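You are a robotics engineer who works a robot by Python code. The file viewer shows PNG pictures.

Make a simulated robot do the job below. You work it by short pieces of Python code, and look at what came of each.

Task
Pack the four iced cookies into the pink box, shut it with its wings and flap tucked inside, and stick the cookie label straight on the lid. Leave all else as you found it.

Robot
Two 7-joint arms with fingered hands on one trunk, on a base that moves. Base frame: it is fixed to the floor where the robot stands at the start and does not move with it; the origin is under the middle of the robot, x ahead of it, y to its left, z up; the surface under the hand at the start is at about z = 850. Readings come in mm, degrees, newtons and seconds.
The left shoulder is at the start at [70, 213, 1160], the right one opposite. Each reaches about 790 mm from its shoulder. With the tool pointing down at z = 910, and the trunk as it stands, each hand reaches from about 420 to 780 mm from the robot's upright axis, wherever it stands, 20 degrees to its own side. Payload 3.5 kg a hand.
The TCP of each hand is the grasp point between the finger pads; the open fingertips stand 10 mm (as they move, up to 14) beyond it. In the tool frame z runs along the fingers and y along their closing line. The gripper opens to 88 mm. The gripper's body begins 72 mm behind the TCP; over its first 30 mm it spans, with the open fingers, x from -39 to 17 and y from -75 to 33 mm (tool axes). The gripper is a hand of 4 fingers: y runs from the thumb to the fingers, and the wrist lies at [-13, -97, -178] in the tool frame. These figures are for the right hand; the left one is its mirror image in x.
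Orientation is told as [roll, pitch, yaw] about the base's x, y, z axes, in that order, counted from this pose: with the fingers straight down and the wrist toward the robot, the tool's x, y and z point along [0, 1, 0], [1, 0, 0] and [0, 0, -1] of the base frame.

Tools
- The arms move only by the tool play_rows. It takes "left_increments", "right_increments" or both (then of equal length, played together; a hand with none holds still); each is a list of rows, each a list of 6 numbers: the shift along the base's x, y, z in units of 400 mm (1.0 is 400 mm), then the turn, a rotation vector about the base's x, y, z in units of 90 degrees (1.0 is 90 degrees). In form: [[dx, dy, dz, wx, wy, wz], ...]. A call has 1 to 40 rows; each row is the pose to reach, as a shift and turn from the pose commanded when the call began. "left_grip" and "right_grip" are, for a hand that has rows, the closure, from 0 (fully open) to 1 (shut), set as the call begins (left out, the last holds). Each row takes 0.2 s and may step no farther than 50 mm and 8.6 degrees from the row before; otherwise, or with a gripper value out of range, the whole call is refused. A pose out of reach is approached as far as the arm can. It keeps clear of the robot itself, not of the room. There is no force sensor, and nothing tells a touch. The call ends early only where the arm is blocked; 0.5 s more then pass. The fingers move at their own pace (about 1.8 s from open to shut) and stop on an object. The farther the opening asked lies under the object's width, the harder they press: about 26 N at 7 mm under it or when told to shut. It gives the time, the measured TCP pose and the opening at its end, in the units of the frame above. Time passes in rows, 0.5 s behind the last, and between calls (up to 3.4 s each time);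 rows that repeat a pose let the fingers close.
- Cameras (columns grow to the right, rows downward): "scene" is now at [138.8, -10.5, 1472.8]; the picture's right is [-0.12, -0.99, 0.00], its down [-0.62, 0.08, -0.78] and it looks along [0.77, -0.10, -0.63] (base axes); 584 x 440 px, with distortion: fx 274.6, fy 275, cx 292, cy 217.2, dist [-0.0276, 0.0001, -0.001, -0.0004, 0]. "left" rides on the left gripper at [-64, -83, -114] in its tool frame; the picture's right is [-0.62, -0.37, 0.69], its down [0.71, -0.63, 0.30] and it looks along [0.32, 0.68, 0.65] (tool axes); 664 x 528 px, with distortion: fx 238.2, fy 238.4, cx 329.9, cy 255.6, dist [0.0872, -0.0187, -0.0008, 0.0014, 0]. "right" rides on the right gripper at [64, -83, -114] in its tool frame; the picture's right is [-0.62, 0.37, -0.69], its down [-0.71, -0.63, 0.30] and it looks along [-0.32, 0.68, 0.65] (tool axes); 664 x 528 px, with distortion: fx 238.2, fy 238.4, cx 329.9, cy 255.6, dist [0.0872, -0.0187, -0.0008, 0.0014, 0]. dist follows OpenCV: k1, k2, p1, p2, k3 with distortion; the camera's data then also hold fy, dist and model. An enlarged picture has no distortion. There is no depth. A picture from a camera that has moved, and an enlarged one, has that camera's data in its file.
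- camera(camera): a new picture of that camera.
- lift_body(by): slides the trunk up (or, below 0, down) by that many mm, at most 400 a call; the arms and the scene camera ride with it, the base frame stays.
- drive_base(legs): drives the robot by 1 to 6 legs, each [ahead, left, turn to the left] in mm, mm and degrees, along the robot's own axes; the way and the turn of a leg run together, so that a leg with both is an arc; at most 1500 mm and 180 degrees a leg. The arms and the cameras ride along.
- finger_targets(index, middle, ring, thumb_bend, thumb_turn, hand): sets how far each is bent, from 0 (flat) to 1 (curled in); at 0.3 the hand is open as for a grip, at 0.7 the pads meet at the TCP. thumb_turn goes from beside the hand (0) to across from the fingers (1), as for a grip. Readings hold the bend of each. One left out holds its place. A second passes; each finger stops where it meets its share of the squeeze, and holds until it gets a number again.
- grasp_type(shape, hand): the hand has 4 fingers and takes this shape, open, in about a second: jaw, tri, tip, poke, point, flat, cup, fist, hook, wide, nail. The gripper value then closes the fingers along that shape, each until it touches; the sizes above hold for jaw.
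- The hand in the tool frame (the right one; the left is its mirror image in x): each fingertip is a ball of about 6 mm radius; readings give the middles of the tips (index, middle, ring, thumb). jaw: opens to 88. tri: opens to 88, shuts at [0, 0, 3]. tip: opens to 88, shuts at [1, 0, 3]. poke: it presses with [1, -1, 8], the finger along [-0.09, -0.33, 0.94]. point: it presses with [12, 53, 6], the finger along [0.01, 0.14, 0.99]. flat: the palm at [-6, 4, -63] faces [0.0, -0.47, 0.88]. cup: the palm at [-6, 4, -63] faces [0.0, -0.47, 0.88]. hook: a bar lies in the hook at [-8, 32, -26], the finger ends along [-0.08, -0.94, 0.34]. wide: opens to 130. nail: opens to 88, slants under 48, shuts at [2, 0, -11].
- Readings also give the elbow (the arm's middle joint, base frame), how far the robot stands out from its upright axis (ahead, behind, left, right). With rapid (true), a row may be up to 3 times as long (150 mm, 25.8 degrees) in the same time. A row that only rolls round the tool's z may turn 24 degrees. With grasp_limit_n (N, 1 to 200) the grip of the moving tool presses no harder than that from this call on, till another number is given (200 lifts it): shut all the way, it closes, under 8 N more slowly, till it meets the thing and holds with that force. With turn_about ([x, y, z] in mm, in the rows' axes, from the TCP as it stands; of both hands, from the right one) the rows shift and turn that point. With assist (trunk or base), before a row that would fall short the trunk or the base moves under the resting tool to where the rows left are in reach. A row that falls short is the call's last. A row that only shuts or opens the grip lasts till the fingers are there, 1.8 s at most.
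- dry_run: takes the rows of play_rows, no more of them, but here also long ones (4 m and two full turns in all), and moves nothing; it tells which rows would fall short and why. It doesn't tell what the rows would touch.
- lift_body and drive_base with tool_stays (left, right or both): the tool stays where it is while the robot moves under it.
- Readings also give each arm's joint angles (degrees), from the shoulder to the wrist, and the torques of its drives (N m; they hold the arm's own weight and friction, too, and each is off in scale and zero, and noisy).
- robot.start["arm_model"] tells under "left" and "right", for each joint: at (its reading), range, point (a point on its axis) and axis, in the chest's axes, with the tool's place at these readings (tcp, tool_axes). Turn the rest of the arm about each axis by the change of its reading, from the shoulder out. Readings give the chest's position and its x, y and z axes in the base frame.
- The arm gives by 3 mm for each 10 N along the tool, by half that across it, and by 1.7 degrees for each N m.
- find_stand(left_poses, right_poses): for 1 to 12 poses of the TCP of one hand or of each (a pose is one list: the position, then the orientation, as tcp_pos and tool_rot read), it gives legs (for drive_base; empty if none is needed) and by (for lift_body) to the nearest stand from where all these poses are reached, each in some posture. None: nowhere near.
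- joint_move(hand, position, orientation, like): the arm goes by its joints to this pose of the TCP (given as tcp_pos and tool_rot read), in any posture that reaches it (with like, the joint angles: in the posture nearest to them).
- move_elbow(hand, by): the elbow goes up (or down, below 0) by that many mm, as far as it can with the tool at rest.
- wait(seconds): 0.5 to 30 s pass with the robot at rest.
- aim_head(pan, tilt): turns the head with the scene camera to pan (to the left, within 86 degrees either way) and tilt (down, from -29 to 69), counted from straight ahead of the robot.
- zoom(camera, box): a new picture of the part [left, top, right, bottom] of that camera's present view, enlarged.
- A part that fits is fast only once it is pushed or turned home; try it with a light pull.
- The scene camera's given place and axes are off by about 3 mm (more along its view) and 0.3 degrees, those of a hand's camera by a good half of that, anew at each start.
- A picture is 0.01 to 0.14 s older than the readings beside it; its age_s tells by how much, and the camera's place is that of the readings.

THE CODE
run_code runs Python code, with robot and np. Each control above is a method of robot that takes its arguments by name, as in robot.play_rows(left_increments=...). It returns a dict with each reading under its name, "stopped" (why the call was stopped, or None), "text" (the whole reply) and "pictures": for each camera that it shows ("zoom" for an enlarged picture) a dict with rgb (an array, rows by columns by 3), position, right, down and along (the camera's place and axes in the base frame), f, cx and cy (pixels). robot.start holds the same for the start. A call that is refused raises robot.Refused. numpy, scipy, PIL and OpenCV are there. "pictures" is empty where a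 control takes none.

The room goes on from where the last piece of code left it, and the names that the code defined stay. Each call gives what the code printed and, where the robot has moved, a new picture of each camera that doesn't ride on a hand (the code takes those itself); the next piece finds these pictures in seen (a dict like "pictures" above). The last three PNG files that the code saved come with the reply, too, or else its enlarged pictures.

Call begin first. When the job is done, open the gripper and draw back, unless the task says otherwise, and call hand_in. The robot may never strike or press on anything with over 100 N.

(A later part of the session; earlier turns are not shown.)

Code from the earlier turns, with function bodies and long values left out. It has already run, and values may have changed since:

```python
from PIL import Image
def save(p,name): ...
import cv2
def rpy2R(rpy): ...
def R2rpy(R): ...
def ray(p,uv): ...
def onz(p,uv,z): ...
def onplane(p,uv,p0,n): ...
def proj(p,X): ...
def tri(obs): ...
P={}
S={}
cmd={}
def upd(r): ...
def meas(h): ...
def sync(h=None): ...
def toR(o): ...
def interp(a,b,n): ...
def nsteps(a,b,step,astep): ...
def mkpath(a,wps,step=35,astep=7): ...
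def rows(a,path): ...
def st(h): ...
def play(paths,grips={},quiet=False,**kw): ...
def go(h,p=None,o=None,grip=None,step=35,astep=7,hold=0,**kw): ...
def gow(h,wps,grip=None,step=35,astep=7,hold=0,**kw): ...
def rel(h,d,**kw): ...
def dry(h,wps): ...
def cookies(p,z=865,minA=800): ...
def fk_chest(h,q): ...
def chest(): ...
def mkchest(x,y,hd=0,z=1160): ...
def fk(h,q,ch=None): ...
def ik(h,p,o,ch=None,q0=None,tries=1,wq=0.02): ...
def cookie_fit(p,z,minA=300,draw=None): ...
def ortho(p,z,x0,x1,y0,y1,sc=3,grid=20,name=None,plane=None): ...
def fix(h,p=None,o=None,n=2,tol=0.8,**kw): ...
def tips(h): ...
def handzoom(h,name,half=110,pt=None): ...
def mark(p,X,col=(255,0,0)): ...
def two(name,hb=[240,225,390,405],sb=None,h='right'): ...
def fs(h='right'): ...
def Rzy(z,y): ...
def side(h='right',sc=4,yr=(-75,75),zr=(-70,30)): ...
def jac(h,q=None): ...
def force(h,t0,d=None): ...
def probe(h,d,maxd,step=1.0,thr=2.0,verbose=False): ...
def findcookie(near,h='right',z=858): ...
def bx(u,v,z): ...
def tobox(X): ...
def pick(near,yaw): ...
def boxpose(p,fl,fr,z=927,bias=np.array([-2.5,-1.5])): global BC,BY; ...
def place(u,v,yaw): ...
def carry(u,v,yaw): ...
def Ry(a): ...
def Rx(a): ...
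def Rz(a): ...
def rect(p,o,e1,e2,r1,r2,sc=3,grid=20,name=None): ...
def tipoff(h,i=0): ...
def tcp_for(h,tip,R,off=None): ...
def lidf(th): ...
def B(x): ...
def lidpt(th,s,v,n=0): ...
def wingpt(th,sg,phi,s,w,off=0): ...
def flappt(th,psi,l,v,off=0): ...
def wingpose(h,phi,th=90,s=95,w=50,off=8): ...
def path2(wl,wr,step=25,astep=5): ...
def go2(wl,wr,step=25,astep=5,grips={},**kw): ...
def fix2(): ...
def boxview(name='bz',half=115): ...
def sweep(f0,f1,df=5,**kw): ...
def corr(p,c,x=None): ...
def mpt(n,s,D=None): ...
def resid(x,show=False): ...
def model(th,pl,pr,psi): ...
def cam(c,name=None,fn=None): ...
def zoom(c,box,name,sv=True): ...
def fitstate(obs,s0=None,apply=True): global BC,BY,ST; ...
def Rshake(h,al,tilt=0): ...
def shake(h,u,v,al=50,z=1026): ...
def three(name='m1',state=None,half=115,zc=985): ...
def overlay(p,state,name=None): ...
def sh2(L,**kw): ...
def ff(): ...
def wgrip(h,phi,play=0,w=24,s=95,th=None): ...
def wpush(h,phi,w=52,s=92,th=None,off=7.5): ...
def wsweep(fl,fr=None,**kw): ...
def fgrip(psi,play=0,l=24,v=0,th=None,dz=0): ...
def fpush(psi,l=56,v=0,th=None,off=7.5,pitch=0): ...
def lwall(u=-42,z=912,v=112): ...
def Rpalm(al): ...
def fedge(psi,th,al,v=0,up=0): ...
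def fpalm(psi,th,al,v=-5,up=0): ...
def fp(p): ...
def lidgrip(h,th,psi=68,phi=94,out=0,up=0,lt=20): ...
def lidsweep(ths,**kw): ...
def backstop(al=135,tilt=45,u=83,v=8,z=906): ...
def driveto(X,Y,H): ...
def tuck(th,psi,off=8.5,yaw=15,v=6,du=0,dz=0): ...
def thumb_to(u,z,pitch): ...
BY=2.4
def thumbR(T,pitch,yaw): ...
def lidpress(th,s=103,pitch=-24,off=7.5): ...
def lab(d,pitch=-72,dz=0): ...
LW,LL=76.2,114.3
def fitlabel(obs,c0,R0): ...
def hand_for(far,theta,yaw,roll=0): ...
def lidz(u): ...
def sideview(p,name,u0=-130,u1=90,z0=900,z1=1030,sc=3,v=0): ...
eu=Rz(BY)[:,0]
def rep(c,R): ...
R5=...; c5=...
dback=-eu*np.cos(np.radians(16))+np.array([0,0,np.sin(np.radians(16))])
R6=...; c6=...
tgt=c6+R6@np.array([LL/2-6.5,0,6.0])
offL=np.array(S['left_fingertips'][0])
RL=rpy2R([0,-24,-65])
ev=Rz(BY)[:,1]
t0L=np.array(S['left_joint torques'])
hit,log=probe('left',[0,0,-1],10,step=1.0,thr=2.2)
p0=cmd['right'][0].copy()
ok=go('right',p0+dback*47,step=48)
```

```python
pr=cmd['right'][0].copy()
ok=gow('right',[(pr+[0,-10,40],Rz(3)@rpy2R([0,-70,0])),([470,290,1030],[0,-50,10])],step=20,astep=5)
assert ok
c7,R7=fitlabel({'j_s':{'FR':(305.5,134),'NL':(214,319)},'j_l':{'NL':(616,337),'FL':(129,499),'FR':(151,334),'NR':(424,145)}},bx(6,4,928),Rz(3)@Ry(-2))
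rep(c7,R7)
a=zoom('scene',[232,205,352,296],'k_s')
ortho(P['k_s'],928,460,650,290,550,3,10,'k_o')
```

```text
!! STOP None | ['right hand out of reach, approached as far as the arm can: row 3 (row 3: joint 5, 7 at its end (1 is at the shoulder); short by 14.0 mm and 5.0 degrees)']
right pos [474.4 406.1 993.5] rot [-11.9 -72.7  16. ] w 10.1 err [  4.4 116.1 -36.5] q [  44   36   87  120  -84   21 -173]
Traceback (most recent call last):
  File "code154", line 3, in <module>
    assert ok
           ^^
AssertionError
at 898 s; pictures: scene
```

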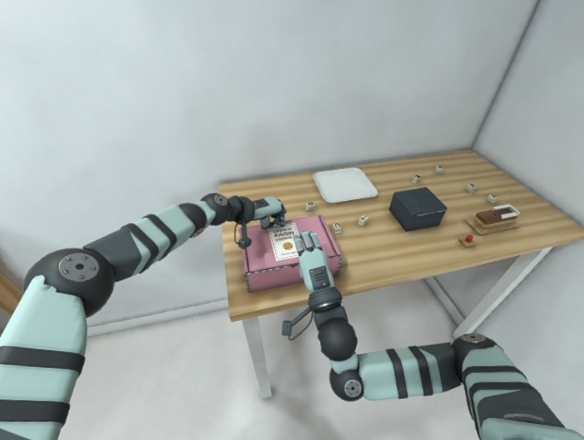

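```python
wps=[([495,395,1030],[0,-62,0]),([520,280,1060],[0,-45,10])]
r=dry('right',wps)
if 'every row' in r['text']:
    ok=gow('right',wps,step=20,astep=5)
    c7,R7=fitlabel({'j_s':{'FR':(305.5,134),'NL':(214,319)},'j_l':{'NL':(616,337),'FL':(129,499),'FR':(151,334),'NR':(424,145)}},bx(6,4,928),Rz(3)@Ry(-2))
    rep(c7,R7)
    a=zoom('scene',[232,205,352,296],'k_s')
    ortho(P['k_s'],928,460,650,290,550,3,10,'k_o')
```

```text
right hand would fall short: row 1 (row 1: joint 5, 7 at its end (1 is at the shoulder); short by 40.0 mm and 11.0 degrees; another posture of the arm reaches the last pose; with assist the robot looks for a place from which the rows are in reach)
right fingertips at the last pose, as now bent (base frame): [[535.0, 287.0, 1072.0], [537.0, 273.0, 1073.0], [538.0, 259.0, 1076.0], [518.0, 279.0, 1055.0]]
at 898 s; pictures: scene
```

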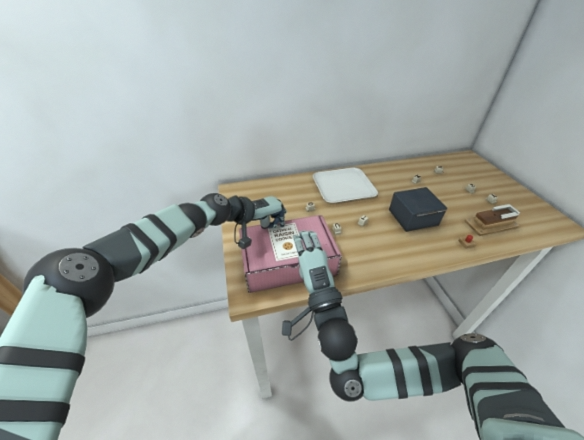

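```python
wps=[([505,370,1015],Rz(3)@rpy2R([0,-73,0])),([555,280,1045],Rz(3)@rpy2R([0,-72,0])),([560,220,1060],[0,-60,5])]
r=dry('right',wps)
if 'every row' in r['text']:
    ok=gow('right',wps,step=20,astep=5)
c7,R7=fitlabel({'j_s':{'FR':(305.5,134),'NL':(214,319)},'j_l':{'NL':(616,337),'FL':(129,499),'FR':(151,334),'NR':(424,145)}},bx(6,4,928),Rz(3)@Ry(-2))
rep(c7,R7)
a=zoom('scene',[232,205,352,296],'k_s')
ortho(P['k_s'],928,460,650,290,550,3,10,'k_o')
```

```text
every row is in reach
right fingertips at the last pose, as now bent (base frame): [[572.0, 226.0, 1076.0], [573.0, 212.0, 1077.0], [572.0, 197.0, 1079.0], [559.0, 219.0, 1055.0]]
right pos [ 558.8  220.1 1060.2] rot [  0.5 -60.1   4.7] w 10.1 err [-1.2  0.1  0.2] q [  64   73  101  115  -26   32 -110]
res [-1.5  2.1 -1.7  3.5 -0.7 -0.4 -0.8  0.3  0.7 -2.  -0.8  0. ]
centre [5.7 3.8] 927.1 rpy [-0.4 -1.8  3.8] box yaw 3.2
[('NL', [-51.8, 41.3], np.float64(925.1)), ('NR', [-51.0, -34.9], np.float64(925.5)), ('FL', [62.4, 42.6], np.float64(928.6)), ('FR', [63.2, -33.6], np.float64(929.1))]
at 901 s; pictures: scene, k_s.png, k_o.png
```

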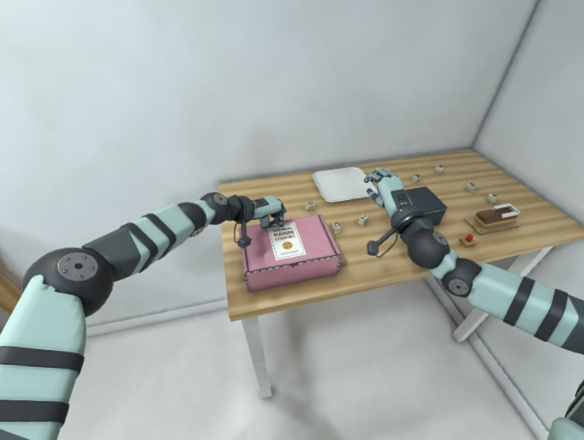

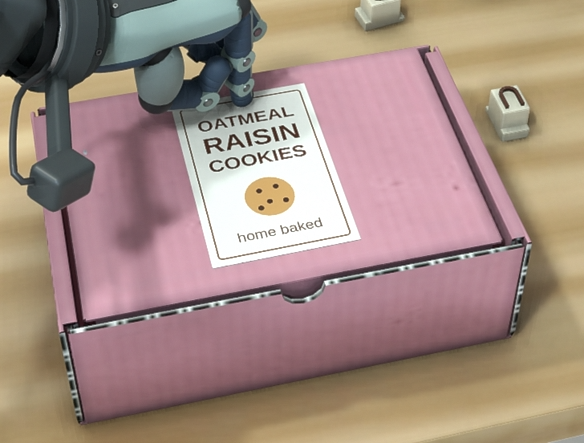

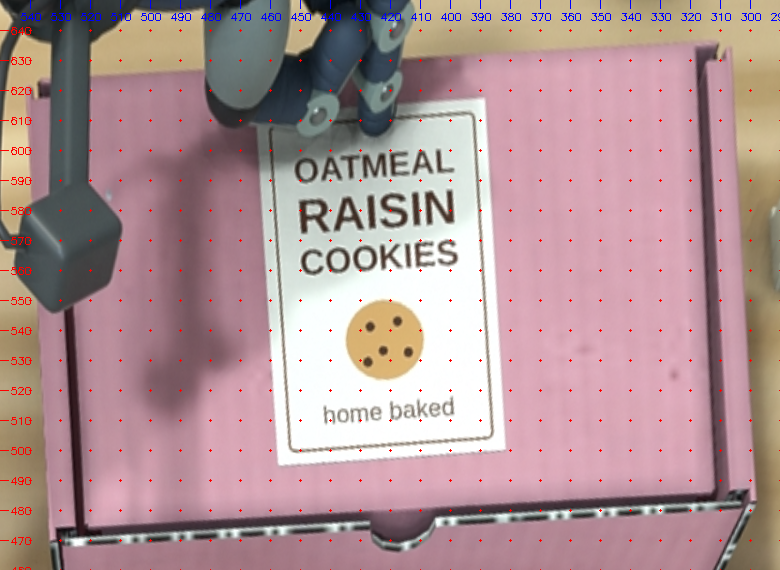

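```python
hit,log=probe('left',[0,0,-1],4,step=1.0,thr=4.0); print(hit,log,round(force('left',t0L,[0,0,-1]),1),S['left_fingertips'][0])
go('left',hold=3,quiet=True)
go('left',cmd['left'][0]+[0,0,16],step=8)
offL=np.array([-1.7,1.0,3.0]); RL=rpy2R([0,-22,-62])
def press(xl,yl,thr=6.0):
    X=c7+R7@np.array([xl,yl,6.0])
    ok=go('left',tcp_for('left',X+[0,0,12],RL,offL),RL,step=20,quiet=True); assert ok
    ok=go('left',tcp_for('left',X+[0,0,3.5],RL,offL),RL,step=5,quiet=True); assert ok
    t0=np.array(S['left_joint torques'])
    hit,log=probe('left',[0,0,-1],13,step=1.2,thr=thr)
    go('left',hold=3,quiet=True)
    print((xl,yl),hit,log,'held',round(force('left',t0,[0,0,-1]),1),'tip',np.round(tobox(tips('left')[0]),1),round(tips('left')[0][2],1),S['left_fingertips'][0])
    ok=go('left',tcp_for('left',X+[0,0,12],RL,offL),RL,step=8,quiet=True); assert ok
press(0,0,7.0)
a=zoom('scene',[232,205,352,296],'l_s')
b=cam('left','l_l')
```

```text
False [(1.0, 938.5, 0.9), (2.0, 937.6, 1.8), (3.0, 937.4, 3.1), (4, 937.4, 3.0)] 4.4 [-2.5, -0.4, 3.3]
left pos [607.5 427.7 950.6] rot [  0.2 -23.9 -65.3] w 0.2 err [ 1.6  1.8 -0.9] q [100   6  51  53  -6 -25 -69]
(0, 0) True [(1.2, 935.7, 2.0), (2.4, 935.8, 3.2), (3.6, 936.8, 4.5), (4.8, 936.7, 5.5), (6.0, 935.9, 7.2)] held 7.2 tip [5.7 5.6] 933.4 [-1.8, 0.3, 3.2]
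at 912 s; pictures: scene, l_s.png, l_l.png
```

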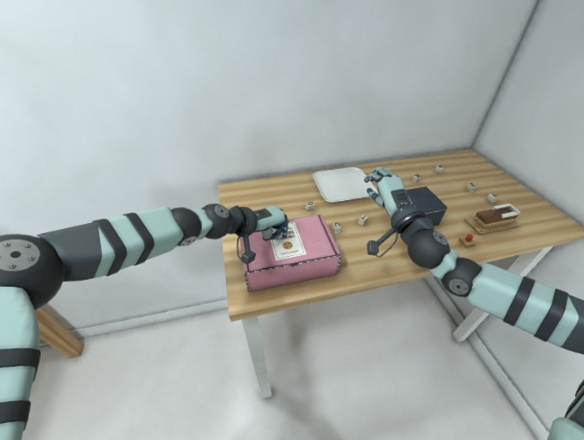

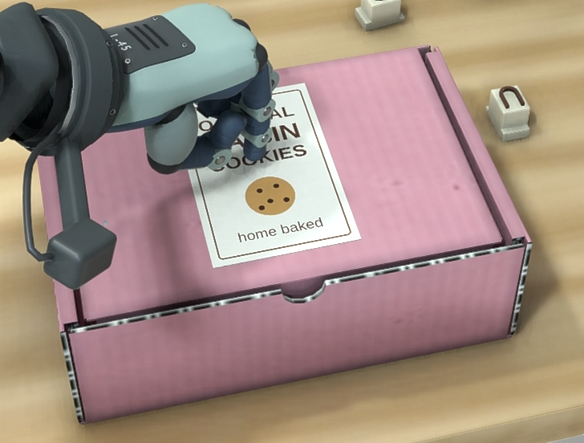

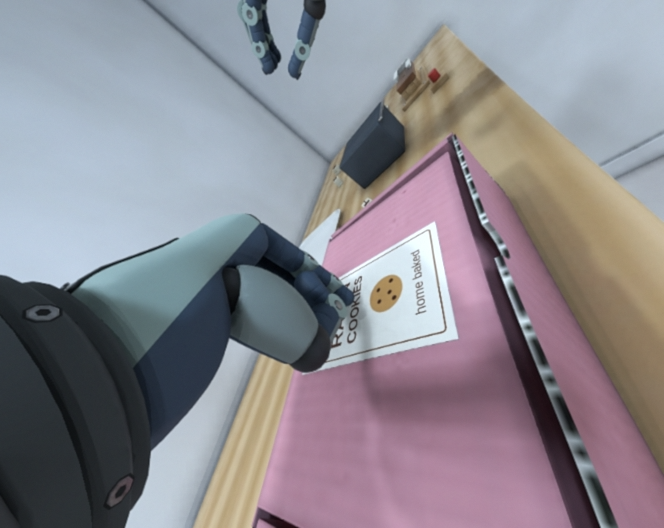

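```python
for xl,yl in [(-45,0),(-46,27),(0,27),(46,27),(44,0),(46,-27),(0,-27),(-46,-27)]:
    press(xl,yl,5.5)
a=zoom('scene',[232,205,352,296],'m_s')
b=cam('left','m_l')
```

```text
(-45, 0) True [(1.2, 933.4, 1.2), (2.4, 933.4, 3.2), (3.6, 933.3, 4.3), (4.8, 932.9, 6.2)] held 5.7 tip [-40.3   6.6] 930.6 [-2.3, -0.3, 2.1]
(-46, 27) True [(1.2, 934.5, 0.3), (2.4, 934.1, 2.3), (3.6, 934.0, 4.3), (4.8, 933.6, 5.6)] held 5.5 tip [-40.8  31.6] 932.0 [-2.4, 0.9, 2.2]
(0, 27) True [(1.2, 935.9, 2.1), (2.4, 936.5, 2.6), (3.6, 936.4, 4.4), (4.8, 936.4, 6.0)] held 5.8 tip [ 6.1 32.9] 934.5 [-1.3, 0.5, 2.3]
(46, 27) True [(1.2, 939.1, 0.3), (2.4, 937.6, 2.0), (3.6, 937.5, 1.9), (4.8, 937.5, 4.2), (6.0, 937.1, 5.5)] held 6.5 tip [52.1 33.8] 935.6 [-2.1, 0.5, 3.0]
(44, 0) True [(1.2, 938.1, 2.0), (2.4, 938.1, 2.6), (3.6, 937.9, 4.5), (4.8, 937.9, 5.9)] held 6.1 tip [48.8  5. ] 934.8 [-2.2, 0.0, 3.4]
(46, -27) True [(1.2, 938.1, 0.6), (2.4, 937.6, 4.2), (3.6, 937.5, 5.5)] held 5.9 tip [ 52.  -22.7] 935.7 [-2.5, 1.2, 2.5]
(0, -27) True [(1.2, 936.6, 0.4), (2.4, 936.4, 1.7), (3.6, 934.7, 3.0), (4.8, 934.7, 4.9), (6.0, 934.6, 7.1)] held 7.0 tip [  6.1 -23.4] 932.9 [-2.0, 1.9, 2.6]
(-46, -27) True [(1.2, 933.4, 0.6), (2.4, 934.5, 2.5), (3.6, 934.4, 3.6), (4.8, 934.0, 5.8)] held 5.8 tip [-40.1 -22.2] 931.7 [-2.2, -0.1, 2.1]
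at 956 s; pictures: scene, m_s.png, m_l.png
```

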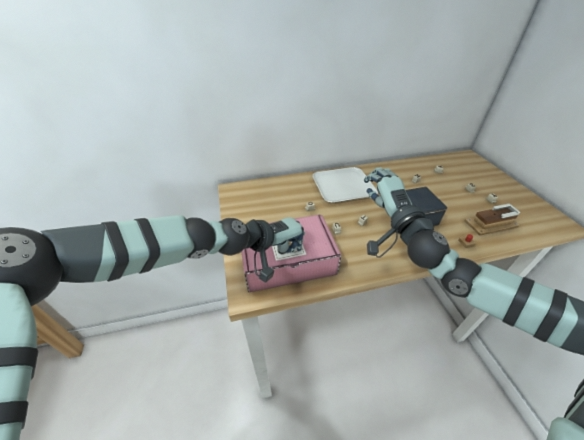

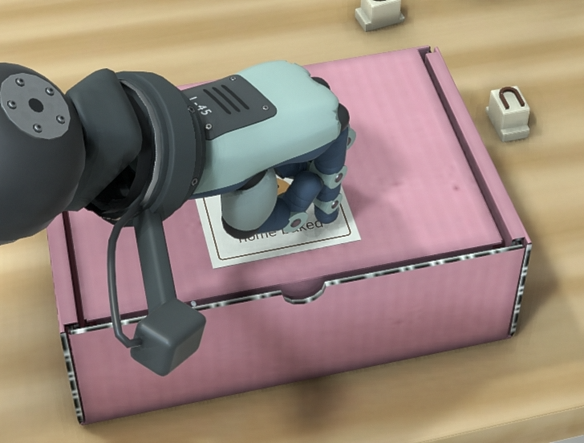

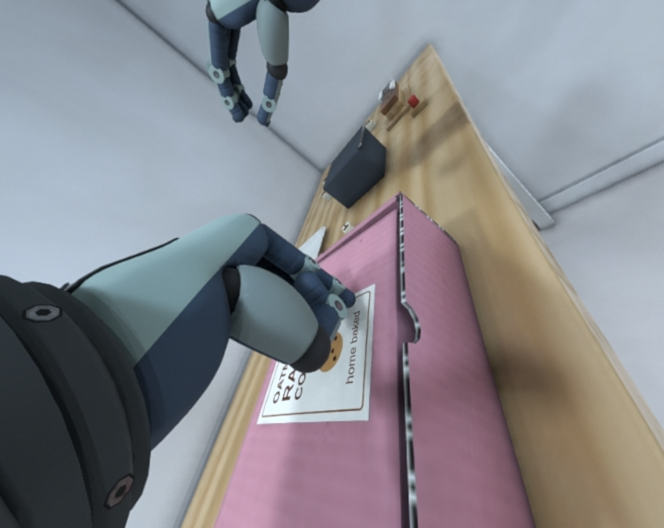

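```python
X=c7+R7@np.array([5,0,6.0])
go('left',tcp_for('left',X+[0,0,12],RL,offL),RL,step=20,quiet=True)
go('left',tcp_for('left',X+[0,0,3.5],RL,offL),RL,step=5,quiet=True)
t0=np.array(S['left_joint torques'])
hit,log=probe('left',[0,0,-1],8,step=1.0,thr=3.0); print(log)
a=zoom('scene',[232,205,352,296],'t0_s',False)
pL=cmd['left'][0].copy(); print(np.round(tobox(tips('left')[0]),1))
go('left',pL-eu*7,step=1.0,quiet=True); print(np.round(tobox(tips('left')[0]),1),np.round(force('left',t0),1),S['left_fingertips'][0])
a=zoom('scene',[232,205,352,296],'t1_s',False)
A=P['t0_s']['rgb'].astype(float); B=P['t1_s']['rgb'].astype(float)
Image.fromarray(np.dstack([A.mean(2),B.mean(2),B.mean(2)]).astype(np.uint8)).resize((1168,886),Image.LANCZOS).save('diff.png')
```

```text
[(1.0, 936.2, 0.6), (2.0, 937.2, 1.7), (3.0, 937.0, 3.4)]
[11.3  4.6]
[6.9 4.2] [0.6 1.2 4.2] [-2.0, 1.3, 2.8]
at 961 s; pictures: scene, diff.png
```

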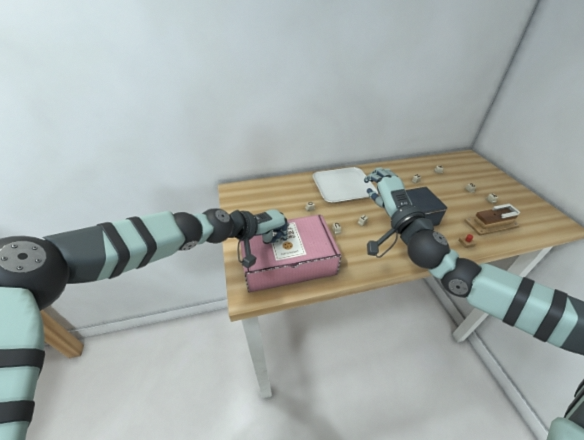

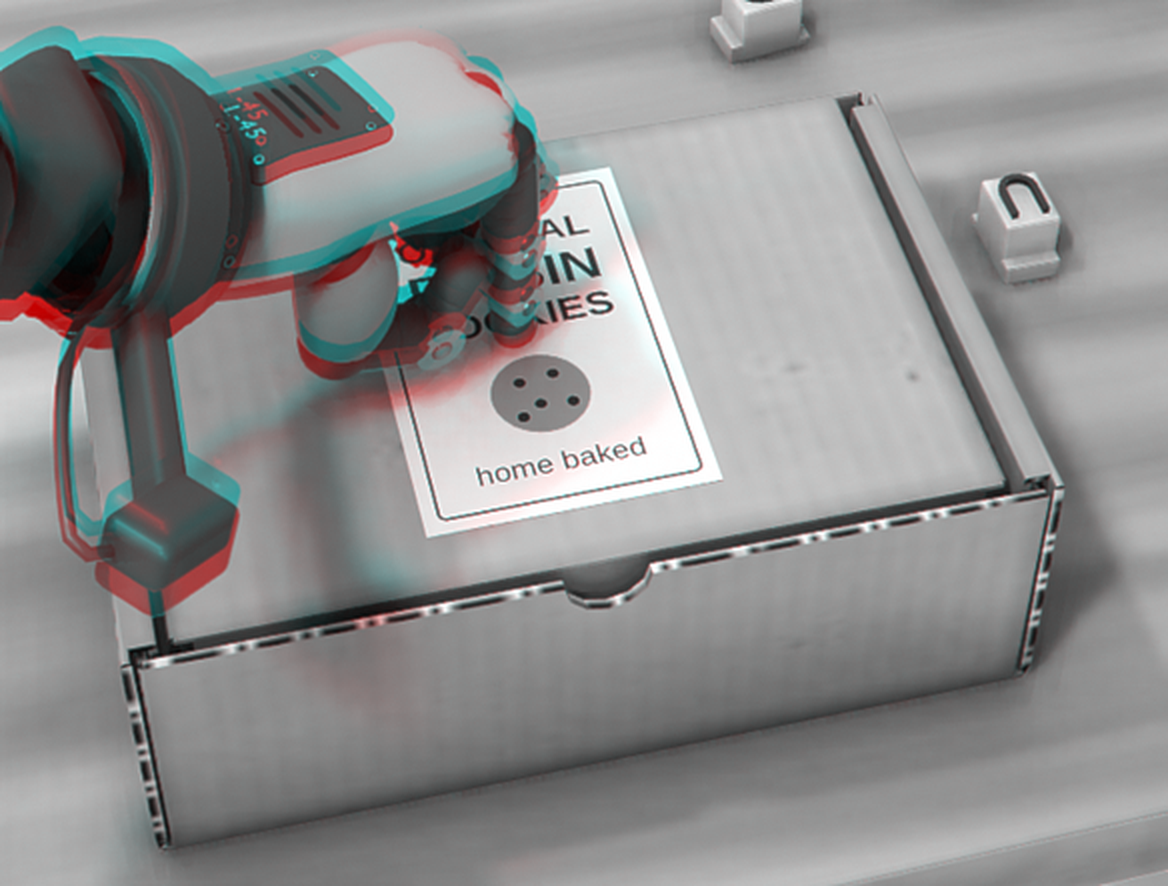

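```python
pL=cmd['left'][0].copy()
sl=R7[:,0]
go('left',pL-sl*42,step=4.0,quiet=True); print(np.round(tobox(tips('left')[0]),1),np.round(force('left',t0),1),S['left_fingertips'][0])
a=zoom('scene',[232,205,352,296],'t2_s',False)
go('left',pL+sl*45,step=4.0,quiet=True); print(np.round(tobox(tips('left')[0]),1),np.round(force('left',t0),1),S['left_fingertips'][0])
go('left',cmd['left'][0]+[0,0,25],step=8,quiet=True)
a=zoom('scene',[232,205,352,296],'t3_s',False)
def shift(n0,n1,box):
    x0,y0,x1,y1=box; A=P[n0]['rgb'][y0:y1,x0:x1].mean(2).astype(np.float32); B=P[n1]['rgb'][y0:y1,x0:x1].mean(2).astype(np.float32)
    w=np.eye(2,3,dtype=np.float32); _,w=cv2.findTransformECC(A,B,w,cv2.MOTION_TRANSLATION); return w[:,2].round(2)
for n in ['t1_s','t2_s','t3_s']:
    print(n,'label',shift('k_s',n,(325,205,370,255)),'box',shift('k_s',n,(470,215,545,345)),'stamp',shift('k_s',n,(480,80,540,145)))
A=P['k_s']['rgb'].astype(float); B=P['t3_s']['rgb'].astype(float)
Image.fromarray(np.dstack([A.mean(2),B.mean(2),B.mean(2)]).astype(np.uint8)).resize((1168,886),Image.LANCZOS).save('diff.png')
```

```text
[-37.8   6.9] [1.  2.2 5.4] [-1.9, -0.3, 2.1]
[49.2  5.4] [-1.2 -1.4  2.8] [-1.5, 2.5, 2.6]
t1_s label [0.67 0.65] box [0.59 0.83] stamp [0.43 0.8 ]
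t2_s label [0.87 0.01] box [0.72 0.18] stamp [0.47 0.22]
t3_s label [0.38 0.04] box [0.48 0.37] stamp [0.3  0.22]
at 970 s; pictures: scene, diff.png
```

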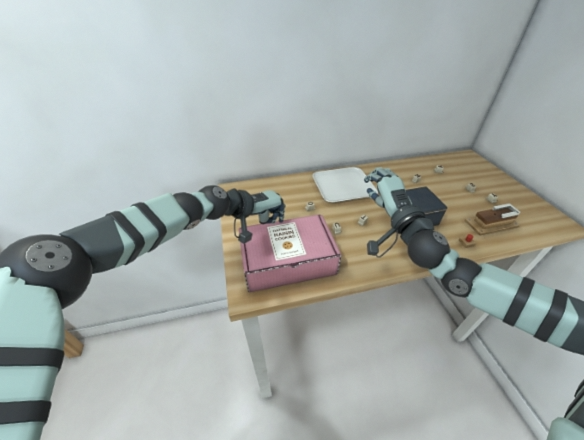

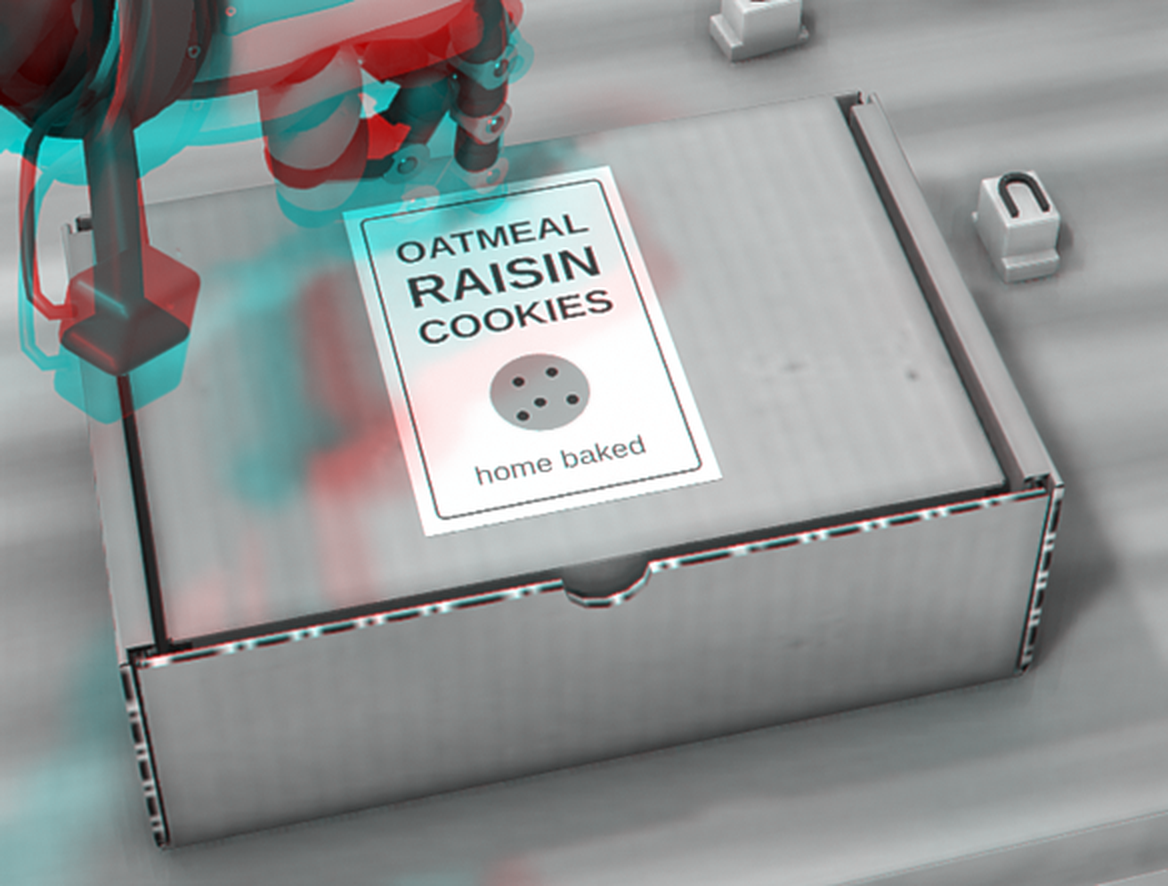

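```python
wps=[(cmd['left'][0]+[0,30,50],[0,-25,-62]),([540,640,1090],[0,-30,-58])]
ok=gow('left',wps,step=25); assert ok
r=upd(robot.grasp_type(shape='jaw',hand='left')); r=upd(robot.grasp_type(shape='jaw',hand='right'))
sync()
ok=play({'left':[cmd['left']]*8,'right':[cmd['right']]*8},{'left':0.0,'right':0.0},grasp_limit_n=200)
upd(robot.wait(seconds=3))
a=zoom('scene',[232,205,352,296],'fin_s')
b=zoom('left',[380,150,620,380],'fin_l')
ortho(P['fin_s'],928,460,650,290,550,3,50,'fin_o')
print(S['left_gripper_width'],S['right_gripper_width'])
```

```text
left pos [ 541.1  641.2 1088.2] rot [ -0.1 -30.1 -58.1] w 0.2 err [ 1.1  1.2 -1.8] q [127  48  47  92   1 -26 -74]
left pos [ 540.8  641.2 1088.5] rot [ -0.1 -30.1 -58.1] w 80.9 err [0. 0. 0.] q [128  48  47  92   1 -26 -74]
right pos [ 559.6  221.  1061.5] rot [  0.3 -60.2   5. ] w 82.6 err [0. 0. 0.] q [  63   73  102  115  -26   32 -110]
80.6 82.6
at 980 s; pictures: scene, fin_s.png, fin_l.png, fin_o.png
```

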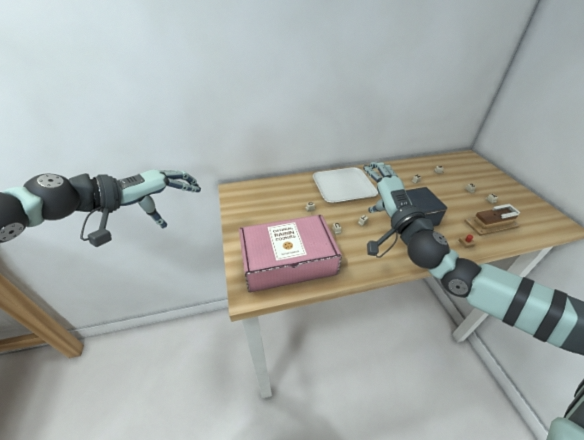

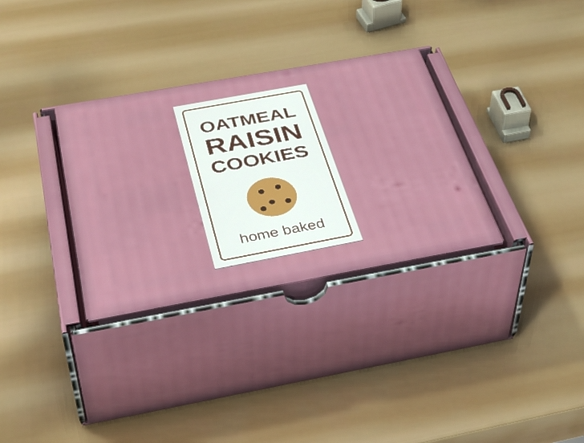

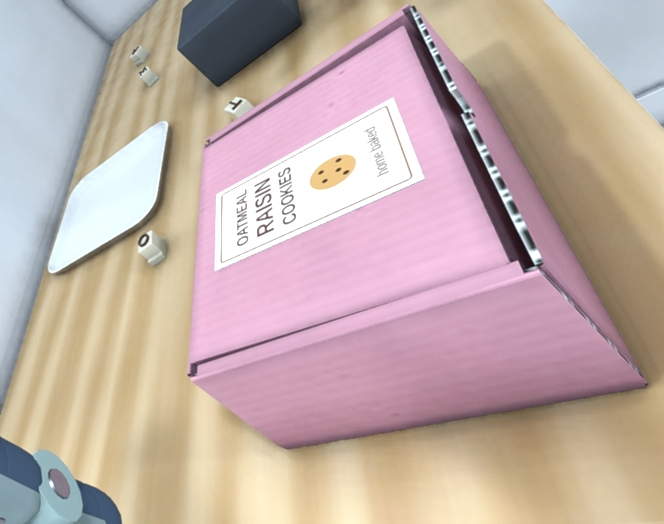

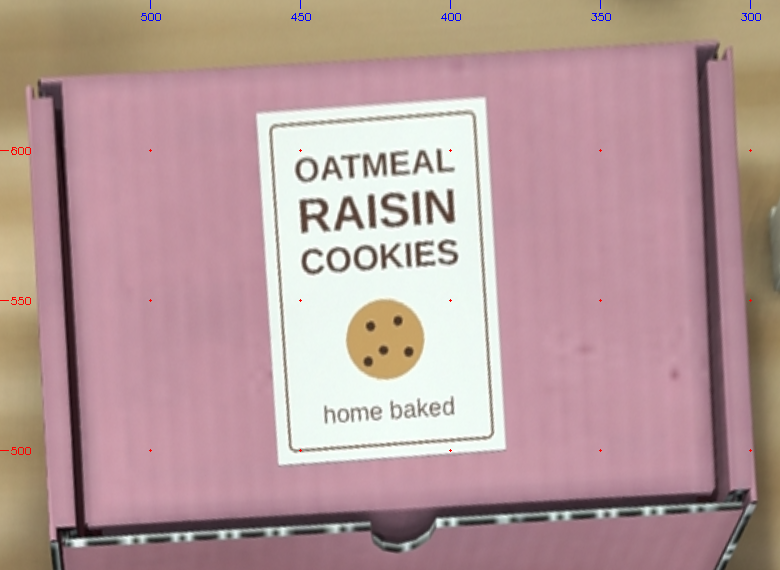

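```python
r=upd(robot.drive_base(legs=[[-200,0,0]])); print(r['stopped'],r['robot x, y, heading']); sync()
upd(robot.aim_head(pan=-18,tilt=36))
p=cam('scene','end')
p0_=robot.start['pictures']['scene']
try: p0c=corr(dict(p0_),'scene')
except Exception as e: print(e); p0c=p0_
ortho(p0c,860,420,920,-450,600,0.8,100,'o_start')
ortho(p,860,420,920,-450,600,0.8,100,'o_end')
A=Image.open('o_start.png'); B=Image.open('o_end.png'); W=Image.new('RGB',(A.width,A.height*2)); W.paste(A,(0,0)); W.paste(B,(0,A.height)); W.save('o_both.png')
uv=proj(p,[[620,130,880]])[0]
z=zoom('scene',[uv[0]-170,uv[1]-110,uv[0]+170,uv[1]+110],'end_z')
```

```text
None [-257.3, 512.5, 0.1]
at 987 s; pictures: scene, o_end.png, o_both.png, end_z.png
```

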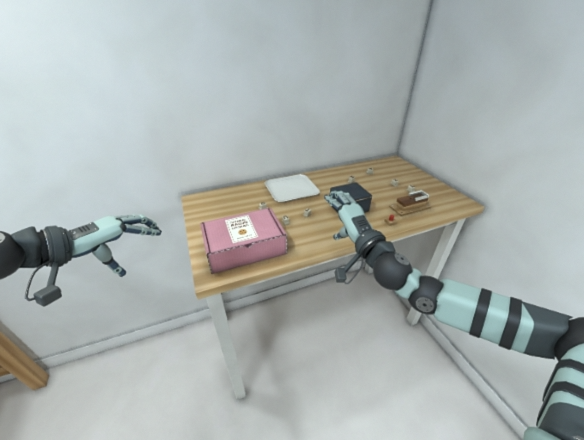

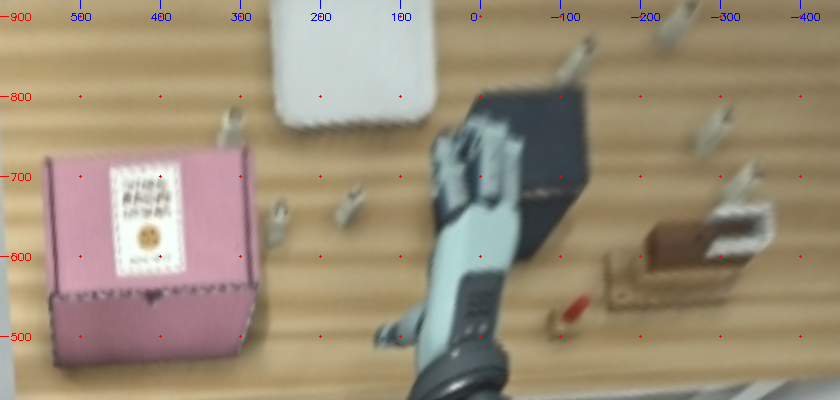

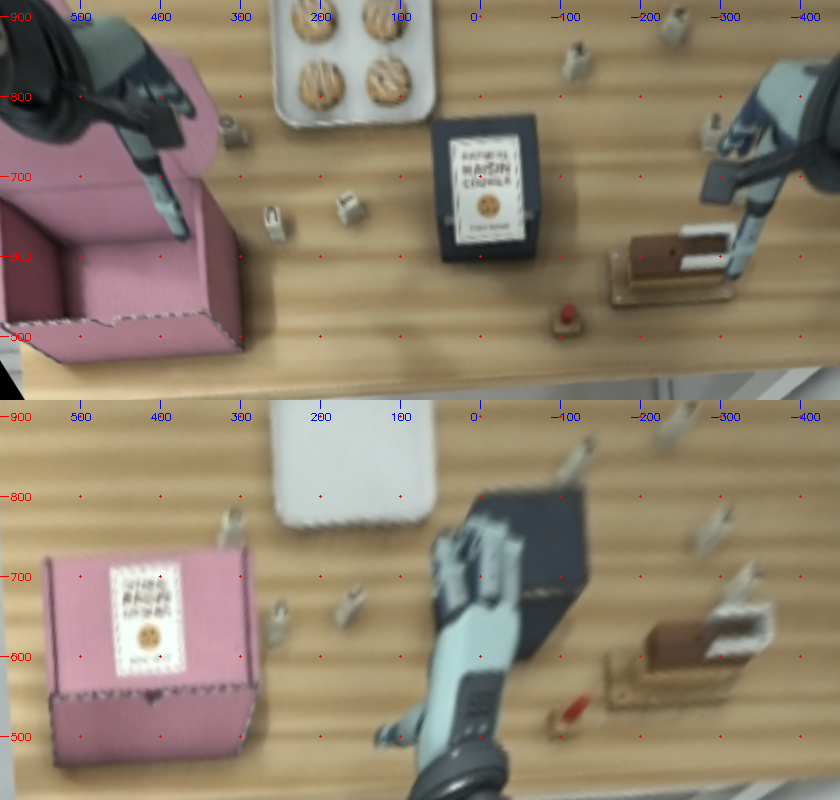

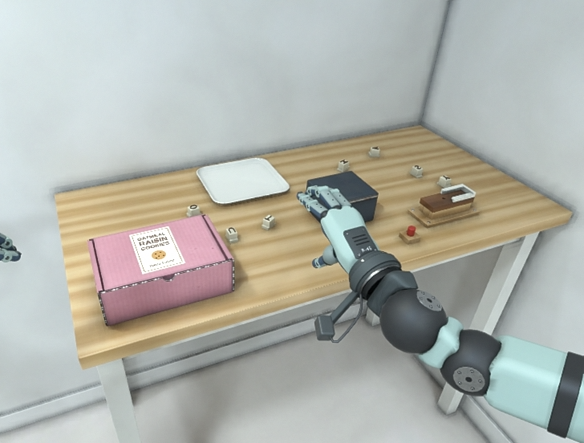

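Request:
hand_in()

```text
Handed in.
```

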